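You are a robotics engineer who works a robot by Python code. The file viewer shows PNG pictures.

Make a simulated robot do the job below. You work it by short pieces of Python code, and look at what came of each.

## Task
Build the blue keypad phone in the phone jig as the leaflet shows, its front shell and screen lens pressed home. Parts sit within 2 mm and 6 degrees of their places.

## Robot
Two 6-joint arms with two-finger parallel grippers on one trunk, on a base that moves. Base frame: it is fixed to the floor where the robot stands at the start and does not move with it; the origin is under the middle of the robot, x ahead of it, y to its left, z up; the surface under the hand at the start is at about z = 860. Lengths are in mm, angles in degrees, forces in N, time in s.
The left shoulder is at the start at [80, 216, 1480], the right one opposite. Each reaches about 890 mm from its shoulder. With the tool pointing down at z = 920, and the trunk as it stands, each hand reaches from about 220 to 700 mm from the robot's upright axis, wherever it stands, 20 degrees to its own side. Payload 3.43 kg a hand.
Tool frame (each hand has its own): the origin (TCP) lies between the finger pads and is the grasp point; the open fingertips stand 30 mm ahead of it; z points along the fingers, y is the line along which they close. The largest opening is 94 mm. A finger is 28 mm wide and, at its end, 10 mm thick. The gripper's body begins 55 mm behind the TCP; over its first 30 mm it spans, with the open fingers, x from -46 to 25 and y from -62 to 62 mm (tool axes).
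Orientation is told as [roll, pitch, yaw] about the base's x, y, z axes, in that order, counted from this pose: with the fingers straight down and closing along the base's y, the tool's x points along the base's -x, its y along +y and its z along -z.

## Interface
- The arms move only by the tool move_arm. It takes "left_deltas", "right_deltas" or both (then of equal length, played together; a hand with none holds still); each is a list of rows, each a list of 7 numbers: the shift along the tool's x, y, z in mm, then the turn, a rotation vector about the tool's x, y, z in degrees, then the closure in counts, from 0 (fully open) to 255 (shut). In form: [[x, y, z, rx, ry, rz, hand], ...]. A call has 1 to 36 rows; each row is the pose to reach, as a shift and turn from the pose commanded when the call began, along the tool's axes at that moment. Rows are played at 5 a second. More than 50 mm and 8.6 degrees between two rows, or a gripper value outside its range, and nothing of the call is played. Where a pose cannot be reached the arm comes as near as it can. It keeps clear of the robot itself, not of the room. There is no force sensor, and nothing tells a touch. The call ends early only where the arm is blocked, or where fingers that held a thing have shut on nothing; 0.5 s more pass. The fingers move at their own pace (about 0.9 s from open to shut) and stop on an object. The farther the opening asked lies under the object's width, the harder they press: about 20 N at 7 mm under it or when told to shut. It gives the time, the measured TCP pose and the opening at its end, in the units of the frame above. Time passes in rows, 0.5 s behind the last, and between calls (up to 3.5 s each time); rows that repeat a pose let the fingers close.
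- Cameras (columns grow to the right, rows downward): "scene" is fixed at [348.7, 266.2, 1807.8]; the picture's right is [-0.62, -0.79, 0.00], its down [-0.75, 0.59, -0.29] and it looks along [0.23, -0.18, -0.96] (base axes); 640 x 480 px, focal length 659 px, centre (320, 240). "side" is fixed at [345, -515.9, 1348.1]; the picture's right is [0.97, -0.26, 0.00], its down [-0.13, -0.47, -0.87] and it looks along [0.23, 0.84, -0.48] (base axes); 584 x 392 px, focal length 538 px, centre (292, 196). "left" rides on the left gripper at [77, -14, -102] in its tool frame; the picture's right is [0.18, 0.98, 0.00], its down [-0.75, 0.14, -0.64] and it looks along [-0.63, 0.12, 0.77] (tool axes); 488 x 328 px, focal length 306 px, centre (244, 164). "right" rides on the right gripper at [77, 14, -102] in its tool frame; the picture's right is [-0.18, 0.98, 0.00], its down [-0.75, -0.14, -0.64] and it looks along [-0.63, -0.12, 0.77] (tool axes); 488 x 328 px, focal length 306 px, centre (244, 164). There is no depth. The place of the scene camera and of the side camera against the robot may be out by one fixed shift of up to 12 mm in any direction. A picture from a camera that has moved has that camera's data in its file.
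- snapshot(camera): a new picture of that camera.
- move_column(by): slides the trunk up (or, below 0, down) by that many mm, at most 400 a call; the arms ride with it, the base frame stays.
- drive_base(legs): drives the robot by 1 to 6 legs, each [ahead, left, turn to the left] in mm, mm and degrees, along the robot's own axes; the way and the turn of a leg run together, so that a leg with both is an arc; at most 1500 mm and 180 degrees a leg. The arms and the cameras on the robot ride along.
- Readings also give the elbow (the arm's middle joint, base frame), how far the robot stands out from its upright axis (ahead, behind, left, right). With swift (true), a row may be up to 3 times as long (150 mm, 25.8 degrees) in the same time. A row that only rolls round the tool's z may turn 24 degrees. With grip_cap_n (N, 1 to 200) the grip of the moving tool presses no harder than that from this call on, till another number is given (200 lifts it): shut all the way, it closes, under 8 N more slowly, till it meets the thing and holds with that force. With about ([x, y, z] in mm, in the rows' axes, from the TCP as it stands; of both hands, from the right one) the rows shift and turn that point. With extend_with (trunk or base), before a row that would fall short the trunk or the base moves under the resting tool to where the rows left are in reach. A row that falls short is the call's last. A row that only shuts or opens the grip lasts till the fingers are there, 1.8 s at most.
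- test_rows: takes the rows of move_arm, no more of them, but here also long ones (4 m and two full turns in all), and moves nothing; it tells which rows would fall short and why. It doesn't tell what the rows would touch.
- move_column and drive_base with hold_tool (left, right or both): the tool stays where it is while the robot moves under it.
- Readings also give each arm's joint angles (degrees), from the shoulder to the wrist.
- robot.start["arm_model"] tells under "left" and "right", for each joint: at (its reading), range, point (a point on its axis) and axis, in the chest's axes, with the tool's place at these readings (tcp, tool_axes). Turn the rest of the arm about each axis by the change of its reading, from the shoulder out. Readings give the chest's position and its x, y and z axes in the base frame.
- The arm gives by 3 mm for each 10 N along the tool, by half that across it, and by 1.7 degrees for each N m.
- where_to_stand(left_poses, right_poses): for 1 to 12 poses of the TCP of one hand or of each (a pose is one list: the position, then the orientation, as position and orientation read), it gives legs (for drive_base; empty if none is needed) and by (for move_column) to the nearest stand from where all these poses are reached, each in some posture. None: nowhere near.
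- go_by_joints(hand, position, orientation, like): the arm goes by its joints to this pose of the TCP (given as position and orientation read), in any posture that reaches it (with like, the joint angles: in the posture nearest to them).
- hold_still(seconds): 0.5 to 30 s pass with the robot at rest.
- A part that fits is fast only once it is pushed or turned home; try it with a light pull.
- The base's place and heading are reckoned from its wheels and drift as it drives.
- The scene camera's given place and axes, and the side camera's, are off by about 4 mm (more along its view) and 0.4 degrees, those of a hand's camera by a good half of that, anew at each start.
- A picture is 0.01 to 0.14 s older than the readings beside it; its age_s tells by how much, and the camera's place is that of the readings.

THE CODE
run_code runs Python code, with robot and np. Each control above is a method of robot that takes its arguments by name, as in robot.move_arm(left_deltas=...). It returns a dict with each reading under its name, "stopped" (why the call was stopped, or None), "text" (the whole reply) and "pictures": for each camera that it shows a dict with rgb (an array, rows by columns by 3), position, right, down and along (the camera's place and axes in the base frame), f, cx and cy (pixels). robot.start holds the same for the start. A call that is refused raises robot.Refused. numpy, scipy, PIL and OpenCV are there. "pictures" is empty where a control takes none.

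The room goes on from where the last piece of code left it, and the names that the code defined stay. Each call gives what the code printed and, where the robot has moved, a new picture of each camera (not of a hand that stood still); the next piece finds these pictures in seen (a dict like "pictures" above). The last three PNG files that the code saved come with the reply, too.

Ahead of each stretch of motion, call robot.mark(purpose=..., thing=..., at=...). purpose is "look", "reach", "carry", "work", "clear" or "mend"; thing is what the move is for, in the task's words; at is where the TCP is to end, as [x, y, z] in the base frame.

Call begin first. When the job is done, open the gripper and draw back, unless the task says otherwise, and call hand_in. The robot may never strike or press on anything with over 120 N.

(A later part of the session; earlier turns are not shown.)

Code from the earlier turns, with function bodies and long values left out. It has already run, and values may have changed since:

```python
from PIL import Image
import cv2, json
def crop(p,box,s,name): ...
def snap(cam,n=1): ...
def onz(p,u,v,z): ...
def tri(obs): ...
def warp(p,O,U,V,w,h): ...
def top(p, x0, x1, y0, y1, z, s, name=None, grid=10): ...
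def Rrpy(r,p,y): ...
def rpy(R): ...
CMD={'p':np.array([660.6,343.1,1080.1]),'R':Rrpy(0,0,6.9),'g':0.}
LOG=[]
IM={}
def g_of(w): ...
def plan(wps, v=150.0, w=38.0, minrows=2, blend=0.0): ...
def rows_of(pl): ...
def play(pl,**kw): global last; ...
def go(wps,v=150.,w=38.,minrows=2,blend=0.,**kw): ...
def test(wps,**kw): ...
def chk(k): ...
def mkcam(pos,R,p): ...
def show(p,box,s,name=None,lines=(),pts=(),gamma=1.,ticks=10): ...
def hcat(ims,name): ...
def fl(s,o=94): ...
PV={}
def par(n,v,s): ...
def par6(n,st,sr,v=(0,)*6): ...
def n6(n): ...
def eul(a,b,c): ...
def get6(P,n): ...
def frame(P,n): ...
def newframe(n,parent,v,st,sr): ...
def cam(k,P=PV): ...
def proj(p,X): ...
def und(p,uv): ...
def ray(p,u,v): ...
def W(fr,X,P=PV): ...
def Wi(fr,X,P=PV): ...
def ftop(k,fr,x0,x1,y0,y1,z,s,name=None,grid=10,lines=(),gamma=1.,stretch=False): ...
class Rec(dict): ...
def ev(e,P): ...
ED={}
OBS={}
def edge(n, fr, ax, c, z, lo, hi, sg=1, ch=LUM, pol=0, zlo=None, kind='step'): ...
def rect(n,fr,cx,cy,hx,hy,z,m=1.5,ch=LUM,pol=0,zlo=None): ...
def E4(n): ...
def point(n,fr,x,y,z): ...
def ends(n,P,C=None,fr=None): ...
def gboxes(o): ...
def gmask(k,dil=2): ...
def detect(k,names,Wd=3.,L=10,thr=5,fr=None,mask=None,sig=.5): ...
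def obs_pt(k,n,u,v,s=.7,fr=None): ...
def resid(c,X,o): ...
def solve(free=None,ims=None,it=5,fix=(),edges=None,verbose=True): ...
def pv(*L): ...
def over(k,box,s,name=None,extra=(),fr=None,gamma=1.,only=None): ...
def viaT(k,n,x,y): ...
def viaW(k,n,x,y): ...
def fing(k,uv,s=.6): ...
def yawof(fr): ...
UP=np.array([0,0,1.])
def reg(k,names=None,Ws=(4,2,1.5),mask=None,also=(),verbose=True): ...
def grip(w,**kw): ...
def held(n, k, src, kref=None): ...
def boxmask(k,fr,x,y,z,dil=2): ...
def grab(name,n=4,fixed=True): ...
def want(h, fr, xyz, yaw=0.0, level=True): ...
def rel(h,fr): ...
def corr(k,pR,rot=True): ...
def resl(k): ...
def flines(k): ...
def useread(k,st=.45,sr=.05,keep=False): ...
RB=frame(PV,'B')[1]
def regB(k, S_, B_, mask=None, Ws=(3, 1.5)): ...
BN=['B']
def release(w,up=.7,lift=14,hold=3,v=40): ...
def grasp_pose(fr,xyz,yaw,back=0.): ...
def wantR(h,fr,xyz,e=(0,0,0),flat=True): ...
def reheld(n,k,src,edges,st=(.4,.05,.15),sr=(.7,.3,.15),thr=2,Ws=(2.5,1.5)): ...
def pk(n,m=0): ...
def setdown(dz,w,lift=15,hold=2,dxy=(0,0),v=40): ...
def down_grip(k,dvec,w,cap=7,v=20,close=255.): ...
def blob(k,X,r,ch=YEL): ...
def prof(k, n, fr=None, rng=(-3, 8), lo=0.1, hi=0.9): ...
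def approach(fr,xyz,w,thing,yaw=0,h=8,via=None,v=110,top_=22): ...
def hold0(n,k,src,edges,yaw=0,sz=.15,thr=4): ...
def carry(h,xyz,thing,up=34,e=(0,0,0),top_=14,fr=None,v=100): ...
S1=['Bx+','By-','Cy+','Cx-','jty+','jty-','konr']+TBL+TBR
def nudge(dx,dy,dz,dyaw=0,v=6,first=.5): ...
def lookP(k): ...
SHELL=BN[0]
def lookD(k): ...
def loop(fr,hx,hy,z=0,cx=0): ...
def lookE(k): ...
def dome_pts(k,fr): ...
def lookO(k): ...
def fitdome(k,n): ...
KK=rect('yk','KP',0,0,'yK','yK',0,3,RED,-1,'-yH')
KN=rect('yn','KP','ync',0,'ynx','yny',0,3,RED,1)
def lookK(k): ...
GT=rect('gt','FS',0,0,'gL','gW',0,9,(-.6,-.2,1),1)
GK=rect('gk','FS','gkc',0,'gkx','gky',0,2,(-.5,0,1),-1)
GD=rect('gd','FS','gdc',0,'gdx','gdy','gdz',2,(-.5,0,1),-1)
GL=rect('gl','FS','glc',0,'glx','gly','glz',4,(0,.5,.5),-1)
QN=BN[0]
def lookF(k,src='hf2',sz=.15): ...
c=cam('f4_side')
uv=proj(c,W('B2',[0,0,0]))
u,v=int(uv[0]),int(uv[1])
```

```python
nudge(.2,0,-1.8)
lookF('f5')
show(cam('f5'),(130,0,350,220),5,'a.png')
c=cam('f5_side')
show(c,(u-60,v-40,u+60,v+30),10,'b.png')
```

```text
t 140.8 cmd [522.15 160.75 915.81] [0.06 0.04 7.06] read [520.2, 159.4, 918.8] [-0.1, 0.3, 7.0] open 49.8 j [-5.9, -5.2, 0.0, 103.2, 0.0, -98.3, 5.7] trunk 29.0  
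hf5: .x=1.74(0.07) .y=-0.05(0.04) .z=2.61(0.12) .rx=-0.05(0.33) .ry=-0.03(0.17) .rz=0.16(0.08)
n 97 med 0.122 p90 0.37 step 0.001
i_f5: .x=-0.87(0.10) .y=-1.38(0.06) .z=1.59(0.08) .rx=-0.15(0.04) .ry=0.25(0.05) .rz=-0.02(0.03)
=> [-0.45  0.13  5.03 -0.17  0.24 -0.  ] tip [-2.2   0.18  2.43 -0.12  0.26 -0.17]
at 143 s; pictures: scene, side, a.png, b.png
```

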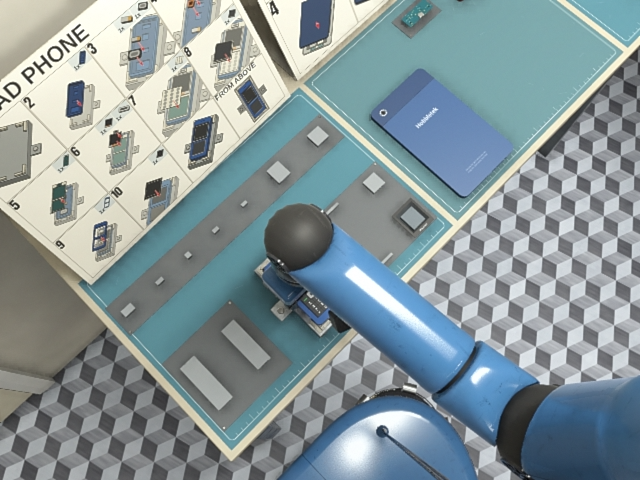

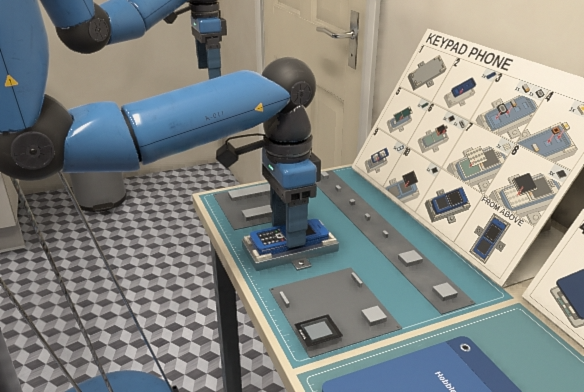

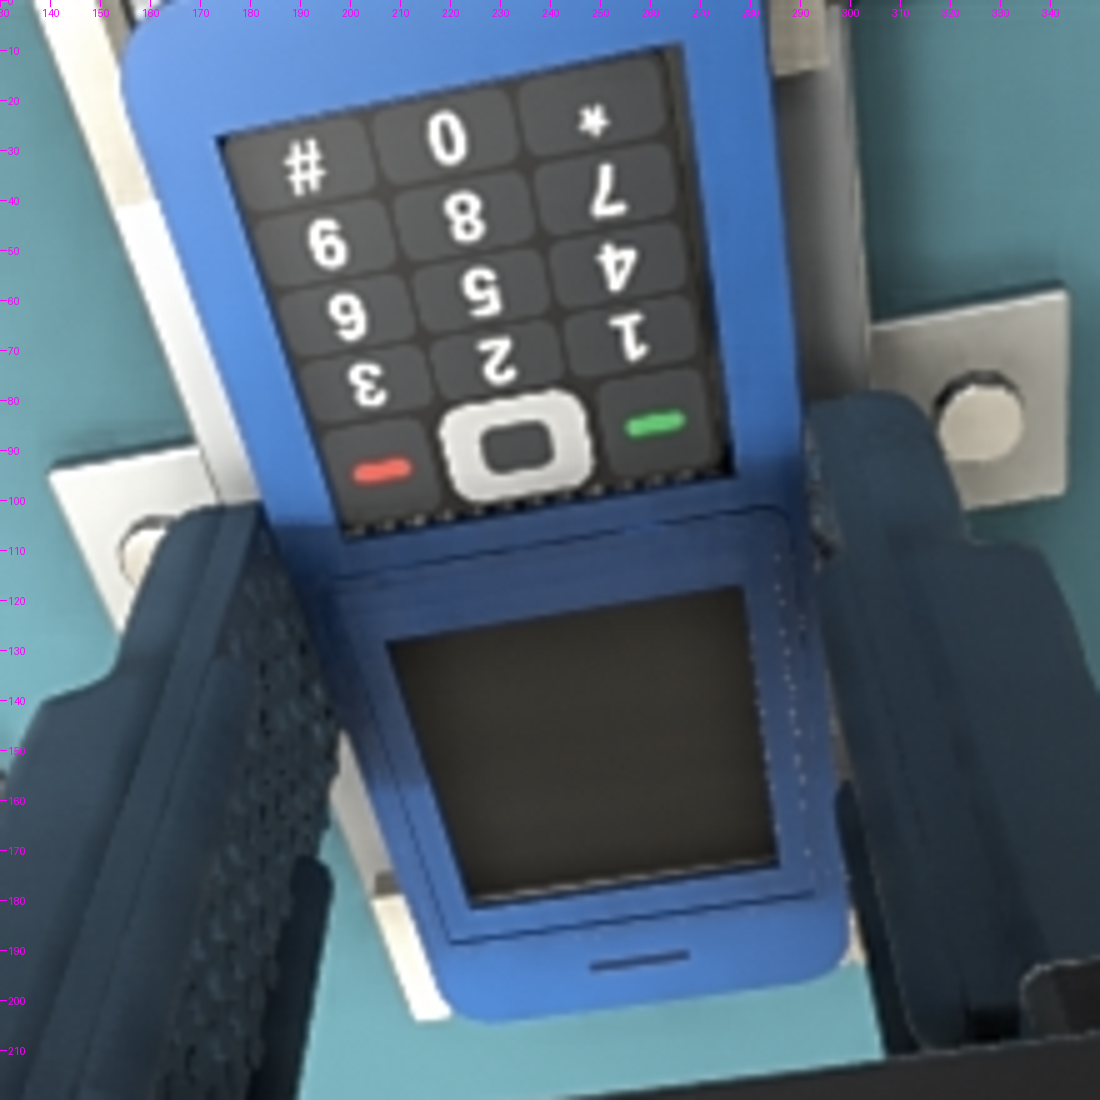

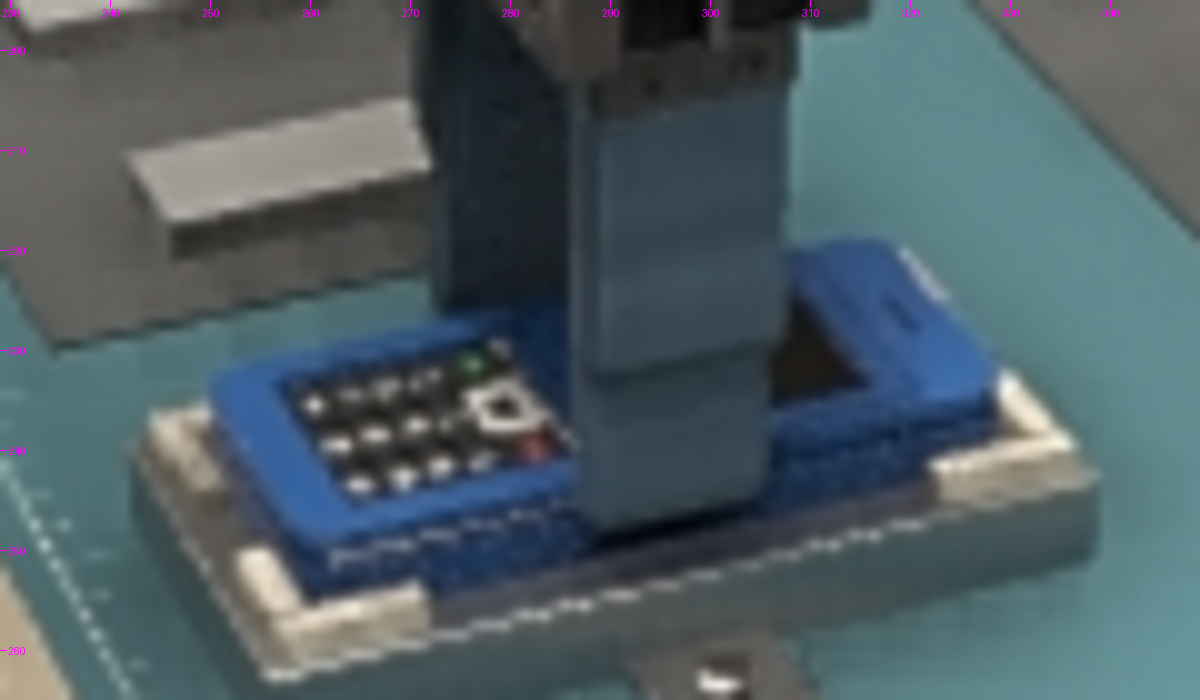

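```python
print(KK,KN,GK,GD,GL,GT)
for n in KK+KN+GK+GD+GL+GT: print(n,{a:b for a,b in ED[n].items() if a not in('ch',)})
print({k:round(v,2) for k,v in PV.items() if '.' not in k and k[0] in 'gkG'})
print(rel('Kp','B2'))
for p,R,r in LOG[-6:]: print(p.round(2),np.array(r['right_position'])-p.round(2),r['right_orientation'])
```

```text
['ykx-', 'ykx+', 'yky-', 'yky+'] ['ynx-', 'ynx+', 'yny-', 'yny+'] ['gkx-', 'gkx+', 'gky-', 'gky+'] ['gdx-', 'gdx+', 'gdy-', 'gdy+'] ['glx-', 'glx+', 'gly-', 'gly+'] ['gtx-', 'gtx+', 'gty-', 'gty+']
ykx- {'fr': 'KP', 'ax': 0, 'c': '(0)-(yK)', 'z': 0, 'lo': '(0)-(yK)+3', 'hi': '(0)+(yK)-3', 'sg': -1, 'pol': -1, 'zlo': '-yH', 'kind': 'step'}
ykx+ {'fr': 'KP', 'ax': 0, 'c': '(0)+(yK)', 'z': 0, 'lo': '(0)-(yK)+3', 'hi': '(0)+(yK)-3', 'sg': 1, 'pol': -1, 'zlo': '-yH', 'kind': 'step'}
yky- {'fr': 'KP', 'ax': 1, 'c': '(0)-(yK)', 'z': 0, 'lo': '(0)-(yK)+3', 'hi': '(0)+(yK)-3', 'sg': -1, 'pol': -1, 'zlo': '-yH', 'kind': 'step'}
yky+ {'fr': 'KP', 'ax': 1, 'c': '(0)+(yK)', 'z': 0, 'lo': '(0)-(yK)+3', 'hi': '(0)+(yK)-3', 'sg': 1, 'pol': -1, 'zlo': '-yH', 'kind': 'step'}
ynx- {'fr': 'KP', 'ax': 0, 'c': '(ync)-(ynx)', 'z': 0, 'lo': '(0)-(yny)+3', 'hi': '(0)+(yny)-3', 'sg': -1, 'pol': 1, 'zlo': None, 'kind': 'step'}
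ynx+ {'fr': 'KP', 'ax': 0, 'c': '(ync)+(ynx)', 'z': 0, 'lo': '(0)-(yny)+3', 'hi': '(0)+(yny)-3', 'sg': 1, 'pol': 1, 'zlo': None, 'kind': 'step'}
yny- {'fr': 'KP', 'ax': 1, 'c': '(0)-(yny)', 'z': 0, 'lo': '(ync)-(ynx)+3', 'hi': '(ync)+(ynx)-3', 'sg': -1, 'pol': 1, 'zlo': None, 'kind': 'step'}
yny+ {'fr': 'KP', 'ax': 1, 'c': '(0)+(yny)', 'z': 0, 'lo': '(ync)-(ynx)+3', 'hi': '(ync)+(ynx)-3', 'sg': 1, 'pol': 1, 'zlo': None, 'kind': 'step'}
gkx- {'fr': 'FS', 'ax': 0, 'c': '(gkc)-(gkx)', 'z': 0, 'lo': '(0)-(gky)+2', 'hi': '(0)+(gky)-2', 'sg': -1, 'pol': -1, 'zlo': None, 'kind': 'step'}
gkx+ {'fr': 'FS', 'ax': 0, 'c': '(gkc)+(gkx)', 'z': 0, 'lo': '(0)-(gky)+2', 'hi': '(0)+(gky)-2', 'sg': 1, 'pol': -1, 'zlo': None, 'kind': 'step'}
gky- {'fr': 'FS', 'ax': 1, 'c': '(0)-(gky)', 'z': 0, 'lo': '(gkc)-(gkx)+2', 'hi': '(gkc)+(gkx)-2', 'sg': -1, 'pol': -1, 'zlo': None, 'kind': 'step'}
gky+ {'fr': 'FS', 'ax': 1, 'c': '(0)+(gky)', 'z': 0, 'lo': '(gkc)-(gkx)+2', 'hi': '(gkc)+(gkx)-2', 'sg': 1, 'pol': -1, 'zlo': None, 'kind': 'step'}
gdx- {'fr': 'FS', 'ax': 0, 'c': '(gdc)-(gdx)', 'z': 'gdz', 'lo': '(0)-(gdy)+2', 'hi': '(0)+(gdy)-2', 'sg': -1, 'pol': -1, 'zlo': None, 'kind': 'step'}
gdx+ {'fr': 'FS', 'ax': 0, 'c': '(gdc)+(gdx)', 'z': 'gdz', 'lo': '(0)-(gdy)+2', 'hi': '(0)+(gdy)-2', 'sg': 1, 'pol': -1, 'zlo': None, 'kind': 'step'}
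gdy- {'fr': 'FS', 'ax': 1, 'c': '(0)-(gdy)', 'z': 'gdz', 'lo': '(gdc)-(gdx)+2', 'hi': '(gdc)+(gdx)-2', 'sg': -1, 'pol': -1, 'zlo': None, 'kind': 'step'}
gdy+ {'fr': 'FS', 'ax': 1, 'c': '(0)+(gdy)', 'z': 'gdz', 'lo': '(gdc)-(gdx)+2', 'hi': '(gdc)+(gdx)-2', 'sg': 1, 'pol': -1, 'zlo': None, 'kind': 'step'}
glx- {'fr': 'FS', 'ax': 0, 'c': '(glc)-(glx)', 'z': 'glz', 'lo': '(0)-(gly)+4', 'hi': '(0)+(gly)-4', 'sg': -1, 'pol': -1, 'zlo': None, 'kind': 'ridge'}
glx+ {'fr': 'FS', 'ax': 0, 'c': '(glc)+(glx)', 'z': 'glz', 'lo': '(0)-(gly)+4', 'hi': '(0)+(gly)-4', 'sg': 1, 'pol': -1, 'zlo': None, 'kind': 'ridge'}
gly- {'fr': 'FS', 'ax': 1, 'c': '(0)-(gly)', 'z': 'glz', 'lo': '(glc)-(glx)+4', 'hi': '(glc)+(glx)-4', 'sg': -1, 'pol': -1, 'zlo': None, 'kind': 'ridge'}
gly+ {'fr': 'FS', 'ax': 1, 'c': '(0)+(gly)', 'z': 'glz', 'lo': '(glc)-(glx)+4', 'hi': '(glc)+(glx)-4', 'sg': 1, 'pol': -1, 'zlo': None, 'kind': 'ridge'}
gtx- {'fr': 'FS', 'ax': 0, 'c': '(0)-(gL)', 'z': 0, 'lo': '(0)-(gW)+9', 'hi': '(0)+(gW)-9', 'sg': -1, 'pol': 1, 'zlo': None, 'kind': 'step'}
gtx+ {'fr': 'FS', 'ax': 0, 'c': '(0)+(gL)', 'z': 0, 'lo': '(0)-(gW)+9', 'hi': '(0)+(gW)-9', 'sg': 1, 'pol': 1, 'zlo': None, 'kind': 'step'}
gty- {'fr': 'FS', 'ax': 1, 'c': '(0)-(gW)', 'z': 0, 'lo': '(0)-(gL)+9', 'hi': '(0)+(gL)-9', 'sg': -1, 'pol': 1, 'zlo': None, 'kind': 'step'}
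gty+ {'fr': 'FS', 'ax': 1, 'c': '(0)+(gW)', 'z': 0, 'lo': '(0)-(gL)+9', 'hi': '(0)+(gL)-9', 'sg': 1, 'pol': 1, 'zlo': None, 'kind': 'step'}
{'k_right': np.float64(0.02), 'k_left': np.float64(-1.07), 'k_scene': np.float64(-0.05), 'k_side': np.float64(0.31), 'kW': np.float64(25.87), 'kL': 58.6, 'kH': np.float64(5.43), 'kOL': 64.3, 'kOW': np.float64(31.77), 'gL': np.float64(58.08), 'gW': np.float64(25.11), 'gkc': np.float64(-29.34), 'gkx': np.float64(18.61), 'gky': np.float64(18.64), 'gdc': np.float64(19.54), 'gdx': np.float64(18.78), 'gdy': np.float64(17.86), 'gdz': np.float64(0.13), 'glc': np.float64(18.31), 'glx': np.float64(25.19), 'gly': np.float64(22.31), 'glz': np.float64(-0.46), 'gH': 4.0}
[-29.9   -0.16   5.    -0.94  -0.27   0.16]
[494.4  156.96 931.84] [-1.6  -1.46  0.26] [0.1, -0.1, 7.5]
[536.37  46.33 908.52] [-0.77 -2.63  0.68] [0.0, -0.1, 7.0]
[536.36  46.53 901.02] [ 0.04 -2.33  0.28] [-0.1, -0.1, 7.0]
[522.05 160.74 920.21] [-0.85 -1.04 -0.11] [0.1, 0.3, 7.0]
[521.95 160.73 917.61] [-1.45 -1.53  1.49] [0.1, 0.2, 7.0]
[522.15 160.75 915.81] [-1.95 -1.35  2.99] [-0.1, 0.3, 7.0]
at 143 s; pictures: none, as the robot has not moved
```

```python
for k in ['f3','f4','f5']:
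    n='Kq'+k;r_=rel('Kp','B2');newframe(n,'B2',[r_[0],r_[1],5.0,0,0,r_[5]],(1,1,.01),(.01,.01,.5))
    for Wd in (2,1.3): detect(k,KN,Wd,fr=n);solve([n],[k],verbose=False)
    pv(n);print(rel(n,'h'+k))
print([ (k,o['fr']) for (k,n),o in OBS.items() if n=='ynx-'])
a=ftop('f5','B2',-62,0,-32,32,5.0,14,grid=0);Image.fromarray(a).save('a.png')
```

```text
Kqf3: .x=-29.82(0.07) .y=-0.37(0.14) .z=5.00(0.01) .rx=0.00(0.01) .ry=0.00(0.01) .rz=0.14(0.49)
[-30.07  -0.43  -2.69  -0.46  -0.21   0.06]
Kqf4: .x=-30.23(0.07) .y=-0.79(0.14) .z=5.00(0.01) .rx=0.00(0.01) .ry=0.00(0.01) .rz=0.11(0.49)
[-29.77  -0.69  -0.56  -0.18  -0.07  -0.02]
Kqf5: .x=-30.31(0.07) .y=-0.53(0.14) .z=5.00(0.01) .rx=0.00(0.01) .ry=0.00(0.01) .rz=0.13(0.49)
[-29.86  -0.66  -0.16   0.17  -0.24   0.13]
[('d0_scene', None), ('s_right', None), ('d0_side', None), ('o8', None), ('k1', None), ('k2', 'hk2'), ('k3', 'hk3'), ('k4', 'hk4'), ('k5', 'hk5'), ('k6', 'Kp'), ('f1_scene', 'Kp'), ('f3', 'Kqf3'), ('f4', 'Kqf4'), ('f5', 'Kqf5')]
at 143 s; pictures: a.png
```

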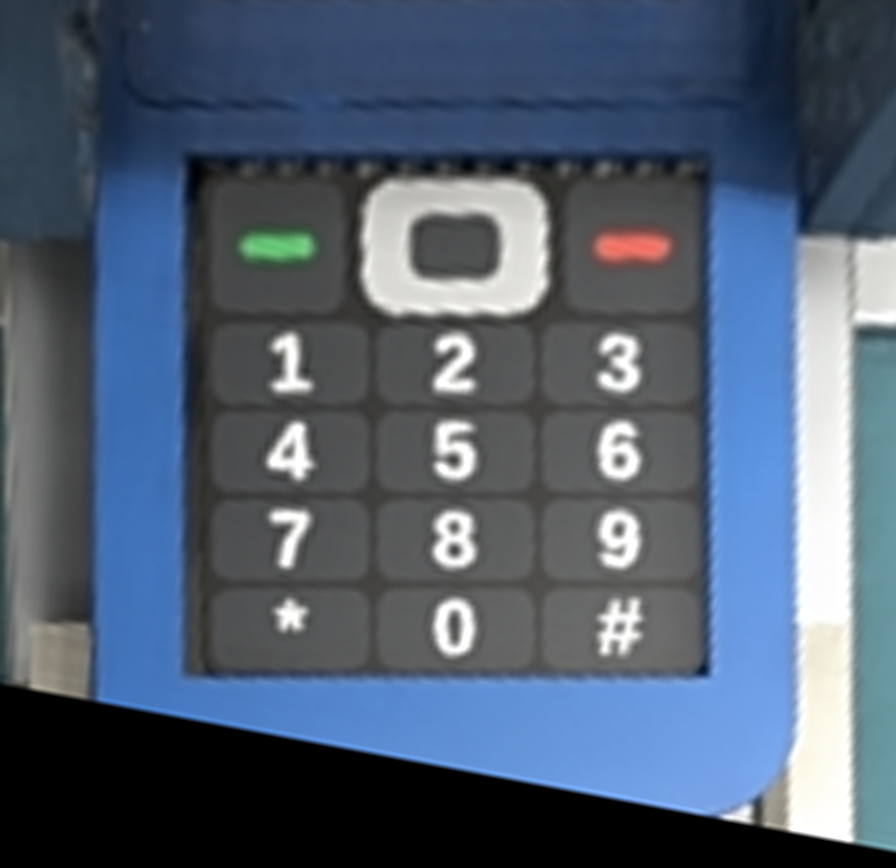

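```python
print(BN[0],rel(BN[0],'B2'),{k:round(PV[k],2) for k in ['yK','yH','ync','ynx','yny']})
from scipy.optimize import least_squares
def avgcam(name,n=8):
    ims=[robot.snapshot(camera=name)['pictures'][name]['rgb'].astype(np.float32) for i in range(n)]
    return np.mean(ims,0)
S5=avgcam('side');R5=avgcam('right',4)
def pix2plane(c,uv,fr,z):
    # by Newton steps on proj
    t,R=frame(PV,fr);xy=np.zeros(uv.shape)
    f=lambda xy:proj(c,t+np.concatenate([xy,np.full(xy.shape[:-1]+(1,),z)],-1)@R.T)
    for i in range(6):
        p=f(xy);J=np.stack([f(xy+[.1,0])-p,f(xy+[0,.1])-p],-1)/.1
        xy=xy+np.linalg.solve(J,(uv-p)[...,None])[...,0]
    return xy
def render(cs,ch,tex,fr,z,box,ss=4,blur=.55,dx=0.):
    U,V=np.meshgrid(np.arange(box[0]*ss,box[2]*ss)/ss+.5/ss,np.arange(box[1]*ss,box[3]*ss)/ss+.5/ss)
    xy=pix2plane(cs,np.stack([U,V],-1),fr,z);t,R=frame(PV,fr)
    X=t+np.concatenate([xy+[dx,0],np.full(U.shape+(1,),z)],-1)@R.T
    G=(proj(ch,X)-.5).astype(np.float32)
    a=cv2.remap(tex,G[...,0],G[...,1],cv2.INTER_LINEAR);a=cv2.GaussianBlur(a,(0,0),blur*ss)
    sz=(box[2]-box[0],box[3]-box[1])
    return cv2.resize(a,sz,interpolation=cv2.INTER_AREA),cv2.resize(xy.astype(np.float32),sz,interpolation=cv2.INTER_AREA)
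def zfit(k,Sim,Rim,sel,z0=5.,box=(245,210,335,260),fr='B2'):
    cs=cam(k+'_side');ch=cam(k);a,xy=render(cs,ch,Rim,fr,z0,box);m=sel(xy[...,0],xy[...,1]);tg=Sim[box[1]:box[3],box[0]:box[2]][m]
    def f(q):
        a,_=render(cs,ch,Rim,fr,q[0],box,dx=q[1]);a=a[m];out=[]
        for c_ in range(3):
            A=np.c_[a[:,c_],np.ones(len(a))];out.append(A@np.linalg.lstsq(A,tg[:,c_],rcond=None)[0]-tg[:,c_])
        return np.concatenate(out)
    q=np.array([z0,0.])
    for i in range(6):
        r=f(q);J=np.stack([(f(q+d)-f(q-d))/.4 for d in np.eye(2)*.2],1);q=q-np.linalg.lstsq(J,r,rcond=None)[0]
    return q.round(2),f(q).std().round(1),m.sum()
print('keys',zfit('f5',S5,R5,lambda x,y:(x>-45)&(x<-15)&(abs(y)<14)))
print('keys -y',zfit('f5',S5,R5,lambda x,y:(x>-45)&(x<-15)&(y<-5)&(y>-16)))
print('keys +y',zfit('f5',S5,R5,lambda x,y:(x>-45)&(x<-15)&(y>5)&(y<16)))
print('rail -y inner',zfit('f5',S5,R5,lambda x,y:(x>-52)&(x<-22)&(y<-16)&(y>-22)))
print('rail +y inner',zfit('f5',S5,R5,lambda x,y:(x>-52)&(x<-22)&(y>15)&(y<22)))
a,_=render(cam('f5_side'),cam('f5'),R5,'B2',5.,(245,210,335,260))
b=S5[210:260,245:335]
Image.fromarray(np.clip(np.vstack([a,b]),0,255).astype(np.uint8)).resize((1080,1200),Image.BICUBIC).save('a.png')
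```

```text
Bk6 [-0.24  0.09  1.23 -0.01 -0.04  0.25] {'yK': np.float64(18.04), 'yH': np.float64(3.36), 'ync': np.float64(12.71), 'ynx': np.float64(4.83), 'yny': np.float64(6.65)}
keys (array([ 5. , -0.1]), np.float64(17.2), np.int64(201))
keys -y (array([ 4.89, -0.16]), np.float64(15.2), np.int64(81))
keys +y (array([ 5.07, -0.12]), np.float64(14.7), np.int64(77))
rail -y inner (array([6.22, 0.14]), np.float64(4.3), np.int64(47))
rail +y inner (array([5.56, 0.76]), np.float64(9.4), np.int64(47))
at 143 s; pictures: a.png
```

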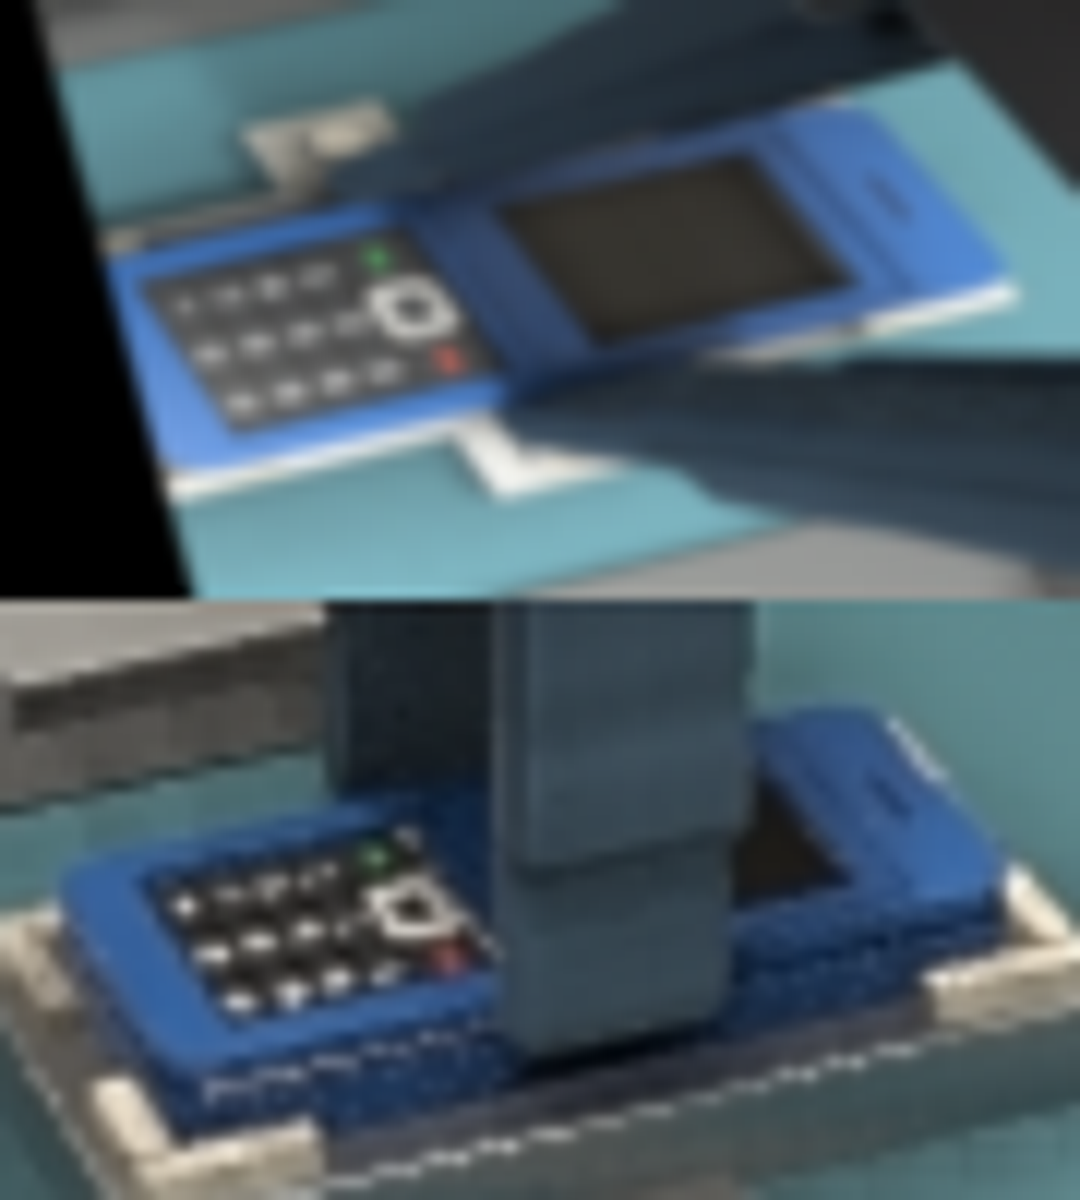

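```python
for k in ['f3','f4','f5']:
    S_=IM[k+'_side']['rgb'].astype(np.float32) if k!='f5' else S5;R_=IM[k]['rgb'].astype(np.float32) if k!='f5' else R5
    z0=rel('h'+k,'B2')[2];print(k,z0)
    print(' keys',zfit(k,S_,R_,lambda x,y:(x>-43)&(x<-15)&(y<14)&(y>-8)))
    print(' rail -y inner',zfit(k,S_,R_,lambda x,y:(x>-52)&(x<-22)&(y<-16)&(y>-22),z0))
    print(' rail +y inner',zfit(k,S_,R_,lambda x,y:(x>-52)&(x<-22)&(y>15)&(y<22),z0))
    print(' slot',zfit(k,S_,R_,lambda x,y:(x>45.5)&(x<55)&(abs(y)<13),z0))
    print(' disp',zfit(k,S_,R_,lambda x,y:(x>32)&(x<42)&(y<0)&(y>-22),z0))
def sideface(k,img,y,x0,x1,z0,z1,s=10,fr='B2'):
    xs=np.arange(x0,x1,1/s);zs=np.arange(z1,z0,-1/s);X=np.stack(np.broadcast_arrays(xs[None],y,zs[:,None]),-1)
    t,R=frame(PV,fr);G=(proj(cam(k),t+X@R.T)-.5).astype(np.float32)
    a=cv2.remap(img.astype(np.float32),G[...,0],G[...,1],cv2.INTER_CUBIC)
    return a,xs,zs
out=[]
for k in ['f3','f4','f5']:
    a,xs,zs=sideface(k+'_side',IM[k+'_side']['rgb'] if k!='f5' else S5,-25.1,-62,62,-12,14)
    for lo,hi in[(-48,-18),(25,48)]:
        p=a[:,(xs>lo)&(xs<hi)].mean(1)
        print(k,lo,' '.join(f'{z:.1f}:{int(q[0])},{int(q[2])}' for z,q in list(zip(zs,p))[40:190:5]))
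    a=np.clip(255*(np.clip(a,0,255)/255)**.6,0,255).astype(np.uint8).copy()
    for z in(0,5):
        i=int((14-z)*10);a[i,::8]=(255,255,0)
    out.append(a)
Image.fromarray(np.vstack(out)).save('a.png')
```

```text
f3 7.59
 keys (array([ 5.09, -0.07]), np.float64(18.4), np.int64(145))
 rail -y inner (array([ 8.47, -3.62]), np.float64(13.7), np.int64(45))
 rail +y inner (array([6.23, 1.27]), np.float64(17.1), np.int64(49))
 slot (array([7.56, 0.13]), np.float64(4.2), np.int64(55))
 disp (array([8.03, 0.56]), np.float64(20.6), np.int64(49))
f4 5.52
 keys (array([ 4.98, -0.3 ]), np.float64(16.5), np.int64(145))
 rail -y inner (array([ 6.31, -0.05]), np.float64(5.0), np.int64(44))
 rail +y inner (array([6.39, 0.7 ]), np.float64(11.2), np.int64(49))
 slot (array([ 5.7 , -0.33]), np.float64(3.3), np.int64(53))
 disp (array([ 5.74, -0.19]), np.float64(6.8), np.int64(50))
f5 5.03
 keys (array([ 5.05, -0.04]), np.float64(15.2), np.int64(145))
 rail -y inner (array([6.22, 0.15]), np.float64(4.4), np.int64(46))
 rail +y inner (array([5.56, 0.76]), np.float64(9.4), np.int64(47))
 slot (array([ 5.1 , -0.19]), np.float64(3.4), np.int64(53))
 disp (array([5.35, 0.06]), np.float64(5.4), np.int64(51))
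f3 -48 10.0:59,148 9.5:59,148 9.0:57,144 8.5:53,135 8.0:46,122 7.5:40,107 7.0:36,94 6.5:36,85 6.0:42,81 5.5:54,83 5.0:71,93 4.5:93,107 4.0:113,122 3.5:127,133 3.0:129,134 2.5:119,125 2.0:100,110 1.5:79,93 1.0:60,80 0.5:48,74 0.0:40,72 -0.5:36,74 -1.0:34,76 -1.5:33,77 -2.0:33,79 -2.5:32,79 -3.0:32,79 -3.5:34,79 -4.0:37,81 -4.5:43,84
f3 25 10.0:54,133 9.5:53,131 9.0:53,128 8.5:51,122 8.0:47,114 7.5:43,104 7.0:39,94 6.5:38,86 6.0:42,82 5.5:52,84 5.0:67,92 4.5:87,106 4.0:106,120 3.5:119,130 3.0:123,132 2.5:115,124 2.0:98,110 1.5:79,95 1.0:61,81 0.5:47,73 0.0:38,69 -0.5:34,69 -1.0:31,70 -1.5:30,71 -2.0:29,71 -2.5:28,71 -3.0:29,71 -3.5:31,72 -4.0:34,74 -4.5:41,78
f4 -48 10.0:59,127 9.5:61,138 9.0:61,145 8.5:60,149 8.0:60,152 7.5:59,152 7.0:58,149 6.5:54,142 6.0:49,132 5.5:44,121 5.0:39,111 4.5:37,102 4.0:38,97 3.5:42,96 3.0:47,97 2.5:50,97 2.0:50,96 1.5:47,92 1.0:42,87 0.5:39,85 0.0:38,85 -0.5:38,87 -1.0:39,89 -1.5:38,89 -2.0:36,87 -2.5:34,85 -3.0:33,83 -3.5:35,83 -4.0:39,85 -4.5:45,88
f4 25 10.0:56,136 9.5:57,138 9.0:56,138 8.5:54,136 8.0:53,135 7.5:53,133 7.0:53,131 6.5:52,128 6.0:50,123 5.5:46,117 5.0:43,110 4.5:39,103 4.0:37,97 3.5:34,92 3.0:30,85 2.5:25,78 2.0:21,72 1.5:18,68 1.0:19,68 0.5:23,72 0.0:29,77 -0.5:34,82 -1.0:37,85 -1.5:37,85 -2.0:36,82 -2.5:34,80 -3.0:34,78 -3.5:36,78 -4.0:40,80 -4.5:45,83
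f5 -48 10.0:60,132 9.5:61,141 9.0:61,146 8.5:60,149 8.0:60,150 7.5:58,147 7.0:54,141 6.5:49,131 6.0:43,119 5.5:39,107 5.0:36,98 4.5:39,93 4.0:47,95 3.5:58,100 3.0:69,107 2.5:74,109 2.0:73,106 1.5:65,99 1.0:55,91 0.5:46,85 0.0:42,83 -0.5:39,84 -1.0:38,85 -1.5:36,85 -2.0:34,84 -2.5:33,83 -3.0:33,82 -3.5:35,83 -4.0:38,84 -4.5:44,88
f5 25 10.0:52,129 9.5:53,131 9.0:52,131 8.5:51,130 8.0:51,130 7.5:51,130 7.0:51,129 6.5:51,127 6.0:50,124 5.5:47,119 5.0:43,112 4.5:40,106 4.0:37,101 3.5:34,95 3.0:31,90 2.5:27,84 2.0:23,78 1.5:20,74 1.0:20,73 0.5:23,75 0.0:28,80 -0.5:33,84 -1.0:36,87 -1.5:36,86 -2.0:35,84 -2.5:33,81 -3.0:33,80 -3.5:35,79 -4.0:38,80 -4.5:44,84
at 143 s; pictures: a.png
```

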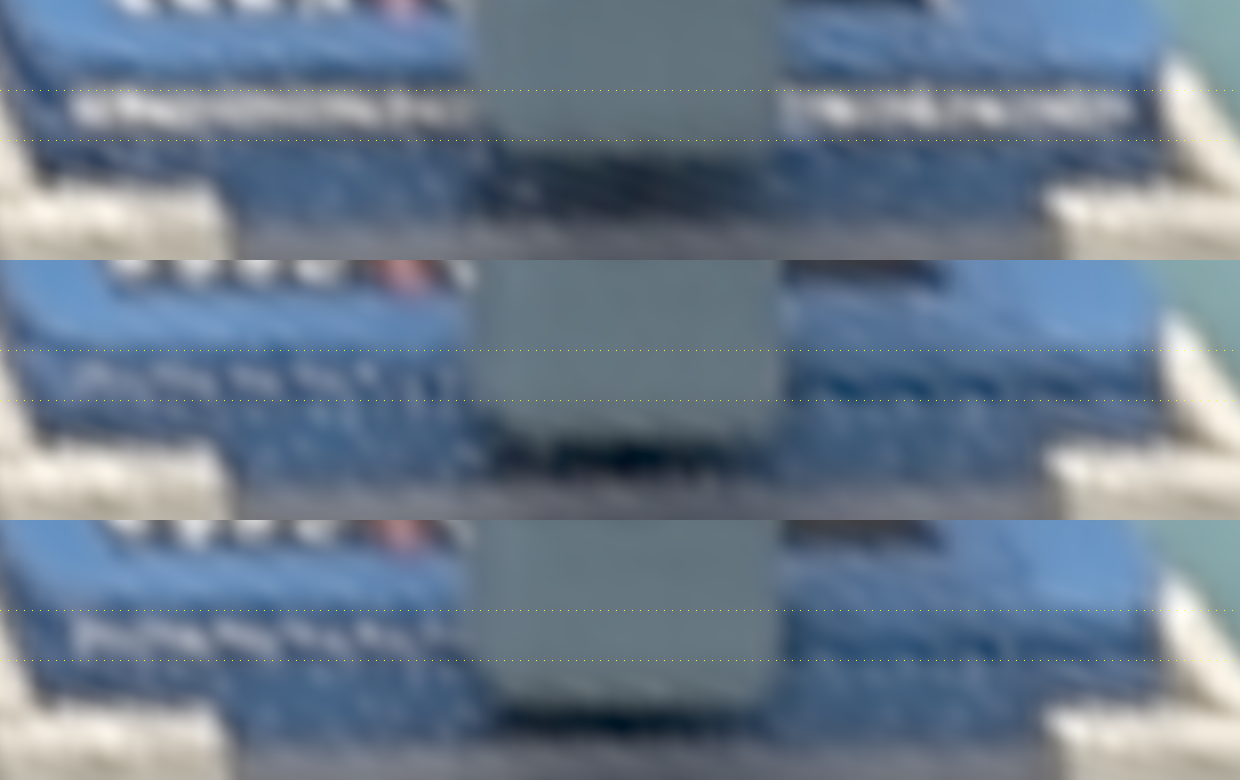

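```python
go([(CMD['p']+2.2*UP,None,None),(CMD['p']+RB@[-.3,-.4,2.9],None,None)],v=8)
def lookFK(k):
    lookF(k)
    n='Kq'+k;r_=rel('Kqf5','B2');newframe(n,'B2',[r_[0],r_[1],5.0,0,0,r_[5]],(1,1,.01),(.01,.01,.5))
    for Wd in (2,1.3): detect(k,KN,Wd,fr=n);solve([n],[k],verbose=False)
    print('keypad',rel(n,'B2')[:2],'in shell',rel(n,'h'+k)[:3])
    a,xs,zs=sideface(k+'_side',IM[k+'_side']['rgb'],-25.1,-62,62,-12,14)
    for lo,hi in[(-48,-18),(25,48)]:
        p=a[:,(xs>lo)&(xs<hi)].mean(1)
        print(k,lo,' '.join(f'{z:.1f}:{int(q[0])},{int(q[2])}' for z,q in list(zip(zs,p))[55:170:5]))
    a=np.clip(255*(np.clip(a,0,255)/255)**.6,0,255).astype(np.uint8).copy()
    for z in(0,5): a[int((14-z)*10),::8]=(255,255,0)
    Image.fromarray(a).save('b.png')
    Image.fromarray(ftop(k,'B2',-62,0,-32,32,5.0,14,grid=0)).save('a.png')
lookFK('f6')
```

```text
t 144.0 cmd [521.9  160.32 918.71] [0.06 0.04 7.06] read [520.8, 158.9, 919.3] [0.1, 0.2, 7.1] open 49.3 j [-5.7, -5.2, 0.0, 103.4, 0.1, -98.3, 5.5] trunk 29.0  
hf6: .x=1.79(0.07) .y=-0.06(0.04) .z=2.59(0.12) .rx=-0.07(0.33) .ry=0.08(0.17) .rz=0.16(0.08)
n 95 med 0.131 p90 0.31 step 0.0
i_f6: .x=-0.16(0.10) .y=-1.50(0.06) .z=-0.46(0.08) .rx=0.04(0.04) .ry=0.16(0.05) .rz=0.05(0.03)
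=> [ 0.04 -0.41  5.86 -0.01  0.24  0.06] tip [-1.75 -0.35  3.28  0.06  0.15 -0.1 ]
keypad [-30.21  -0.72] in shell [-30.25  -0.27  -0.99]
f6 -48 8.5:60,150 8.0:59,149 7.5:56,144 7.0:51,134 6.5:45,122 6.0:40,110 5.5:38,99 5.0:41,94 4.5:51,96 4.0:68,105 3.5:86,117 3.0:100,126 2.5:103,127 2.0:95,118 1.5:79,104 1.0:62,90 0.5:49,81 0.0:43,79 -0.5:40,80 -1.0:38,83 -1.5:36,84 -2.0:35,85 -2.5:34,85
f6 25 8.5:52,133 8.0:51,132 7.5:51,131 7.0:51,131 6.5:51,129 6.0:50,125 5.5:47,121 5.0:44,115 4.5:41,109 4.0:38,104 3.5:35,98 3.0:31,92 2.5:26,84 2.0:21,77 1.5:19,74 1.0:20,74 0.5:24,77 0.0:29,82 -0.5:34,87 -1.0:36,89 -1.5:37,89 -2.0:35,87 -2.5:34,84
at 144 s; pictures: scene, side, b.png, a.png
```

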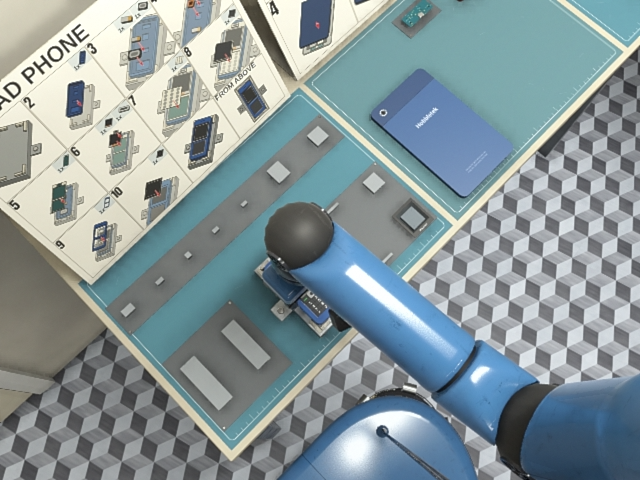

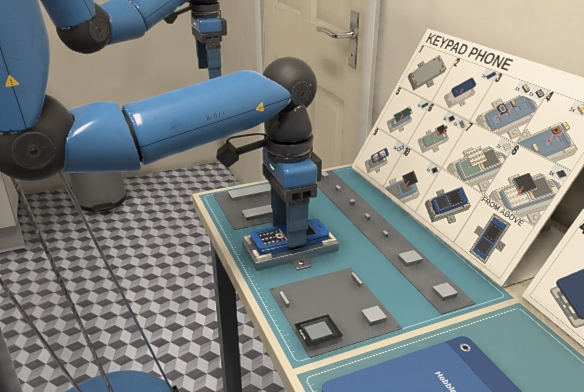

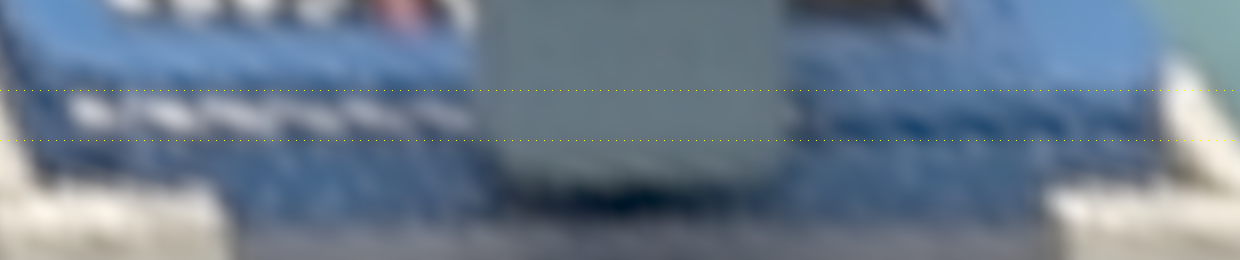

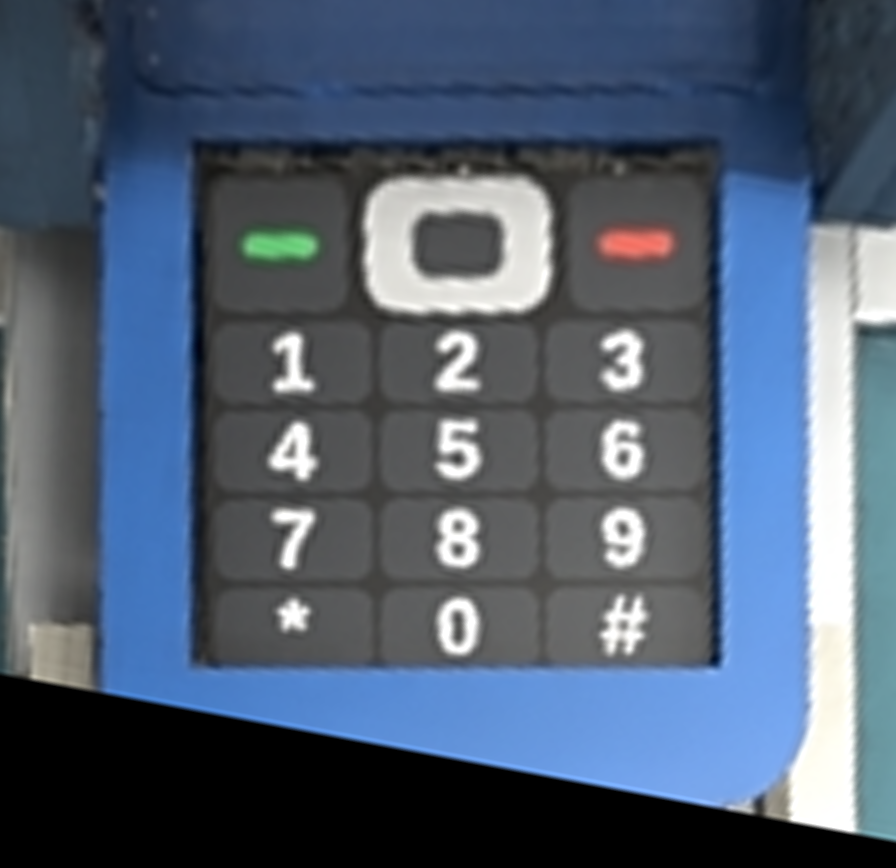

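```python
ks=['f3','f4','f5','f6']
Image.fromarray(np.vstack([show(cam(k+'_side'),(240,212,340,262),9,gamma=.7) for k in ['f3','f5','f6']])).save('a.png')
Image.fromarray(np.vstack([show(cam(k),(205,165,310,210),9,gamma=.8) for k in ['f3','f5','f6']])).save('b.png')
for k in ks:
    detect(k,GT,2,fr='h'+k);resl(k)
```

```text
f3 {'gkx-': -0.2, 'gkx+': 0.35, 'gky-': 0.08, 'gky+': -0.04, 'gdx-': 0.01, 'gdx+': -0.0, 'gdy-': -0.38, 'gdy+': 0.09, 'Bx+': 0.06, 'By-': 0.13, 'Cy+': 0.02, 'Cx-': -0.24, 'jty+': -0.41, 'jty-': -0.17, 'konr': 0.21, 'tbl': 0.21, 'tbln': 0.05, 'tbr': 0.1, 'tbrn': -0.02, 'ynx-': 0.06, 'ynx+': -0.06, 'yny-': -0.06, 'yny+': 0.06}
f4 {'gkx-': -0.05, 'gkx+': -0.04, 'gky-': 0.27, 'gky+': -0.17, 'gdx-': 0.04, 'gdx+': 0.09, 'gdy-': -0.11, 'gdy+': 0.08, 'Bx+': 0.12, 'By-': 0.19, 'Cy+': -0.04, 'Cx-': -0.25, 'jty+': -0.23, 'jty-': -0.14, 'konr': 0.09, 'tbl': 0.07, 'tbln': 0.04, 'tbr': 0.07, 'tbrn': -0.06, 'ynx-': 0.0, 'ynx+': -0.01, 'yny-': -0.04, 'yny+': 0.07}
f5 {'gkx-': -0.19, 'gkx+': 0.24, 'gky-': 0.32, 'gky+': -0.24, 'gdx-': 0.0, 'gdx+': 0.06, 'gdy-': -0.06, 'gdy+': 0.07, 'Bx+': -0.01, 'By-': 0.39, 'Cy+': -0.09, 'Cx-': -0.09, 'jty+': -0.2, 'jty-': -0.17, 'konr': -0.01, 'tbl': 0.19, 'tbln': 0.12, 'tbr': 0.03, 'tbrn': -0.01, 'ynx-': 0.02, 'ynx+': -0.03, 'yny-': -0.09, 'yny+': 0.1}
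f6 {'gkx-': -0.22, 'gkx+': 0.28, 'gky-': 0.28, 'gky+': -0.21, 'gdx-': 0.04, 'gdx+': 0.03, 'gdy-': -0.11, 'gdy+': 0.13, 'Bx+': 0.04, 'By-': 0.01, 'Cy+': 0.1, 'Cx-': -0.13, 'jty+': -0.36, 'jty-': -0.12, 'konr': 0.25, 'tbl': 0.04, 'tbln': -0.08, 'tbr': 0.11, 'tbrn': 0.04, 'ynx-': 0.04, 'ynx+': -0.04, 'yny-': -0.01, 'yny+': 0.02}
at 144 s; pictures: a.png, b.png
```

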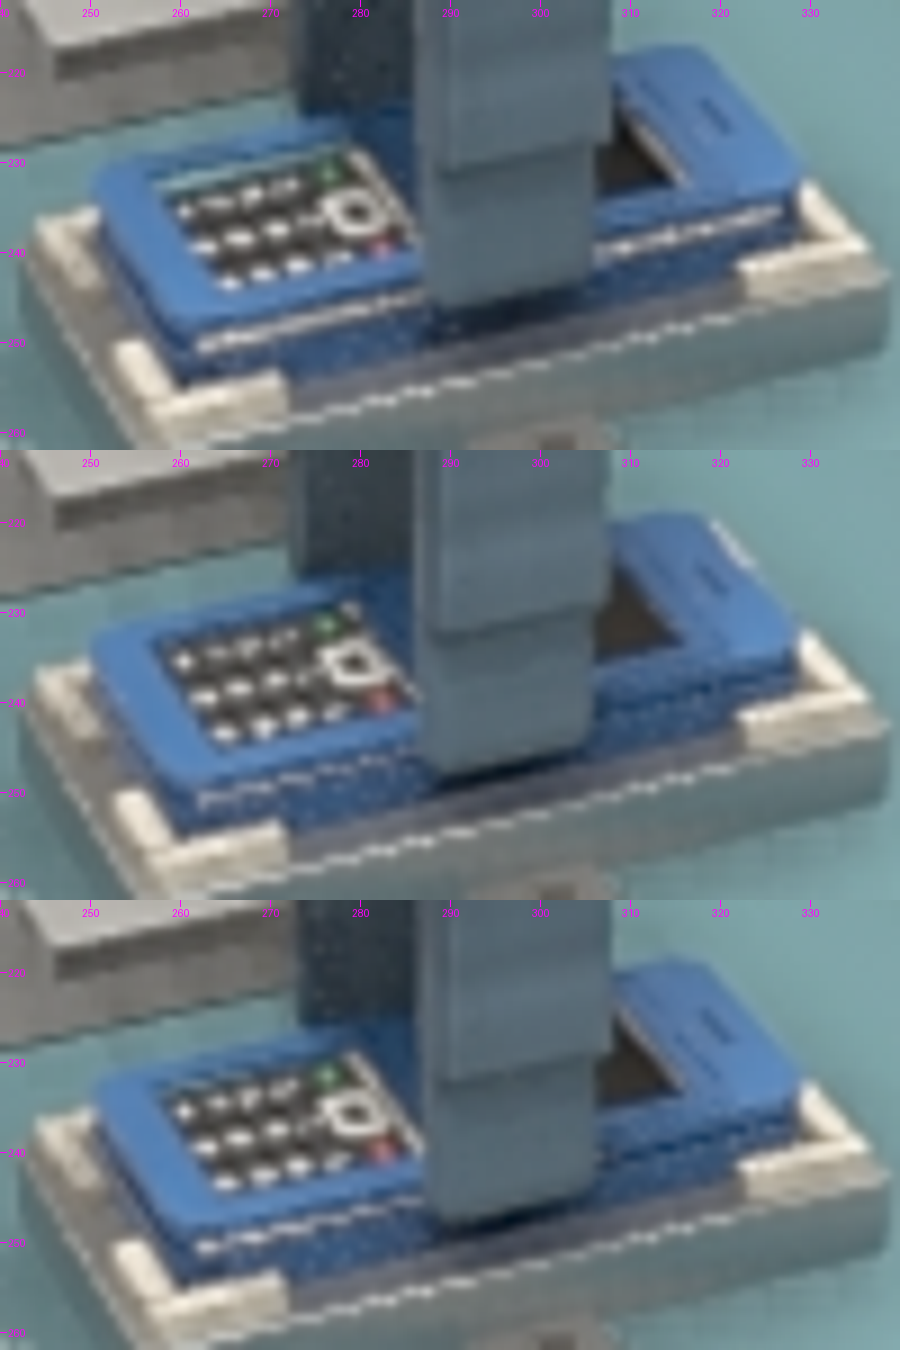

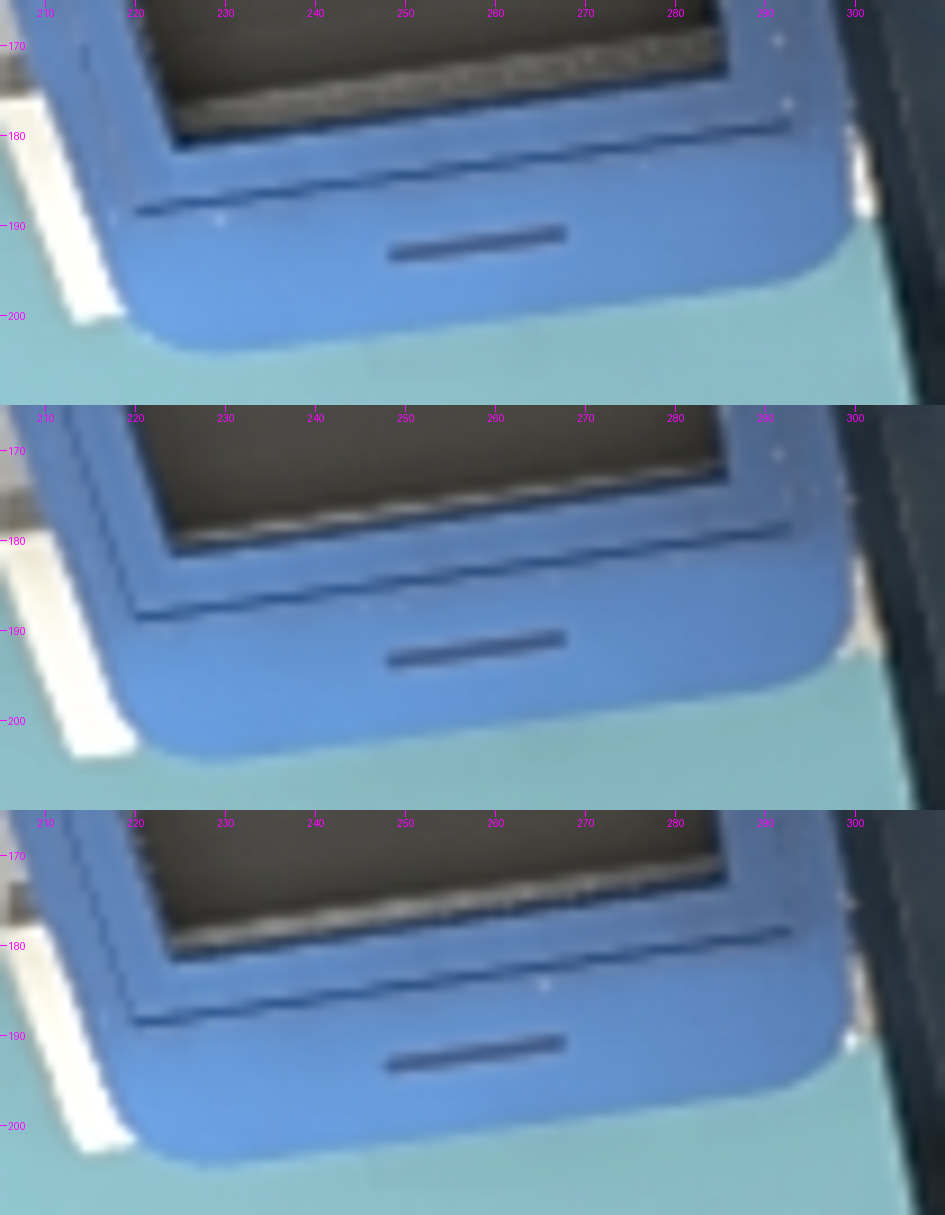

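```python
nudge(-.2,-.05,-2.8,first=.15)
lookFK('f7')
```

```text
t 145.1 cmd [521.71 160.24 915.91] [0.06 0.04 7.06] read [520.6, 158.3, 916.6] [0.1, 0.1, 7.1] open 49.3 j [-5.7, -5.3, 0.0, 103.2, 0.1, -98.0, 5.5] trunk 29.0  
hf7: .x=1.73(0.07) .y=-0.09(0.04) .z=2.67(0.12) .rx=-0.21(0.34) .ry=0.28(0.17) .rz=0.10(0.08)
n 97 med 0.123 p90 0.39 step 0.0
i_f7: .x=-0.64(0.10) .y=-1.46(0.06) .z=0.73(0.08) .rx=0.05(0.04) .ry=0.07(0.05) .rz=0.06(0.03)
=> [-0.65 -0.38  4.33 -0.15  0.35  0.01] tip [-2.38 -0.29  1.66  0.06  0.07 -0.09]
keypad [-30.37  -0.83] in shell [-29.72  -0.44   0.48]
f7 -48 8.5:61,147 8.0:61,152 7.5:61,155 7.0:60,155 6.5:58,151 6.0:54,145 5.5:49,136 5.0:44,127 4.5:40,118 4.0:38,111 3.5:37,105 3.0:35,99 2.5:31,91 2.0:26,83 1.5:22,77 1.0:20,75 0.5:23,77 0.0:28,83 -0.5:34,89 -1.0:38,93 -1.5:39,94 -2.0:38,93 -2.5:36,90
f7 25 8.5:57,137 8.0:56,137 7.5:55,136 7.0:54,134 6.5:53,133 6.0:53,131 5.5:52,128 5.0:49,124 4.5:46,118 4.0:41,110 3.5:37,104 3.0:33,98 2.5:31,94 2.0:30,91 1.5:30,89 1.0:31,88 0.5:32,88 0.0:32,87 -0.5:33,87 -1.0:33,85 -1.5:32,84 -2.0:32,81 -2.5:31,79
at 145 s; pictures: scene, side, b.png, a.png
```

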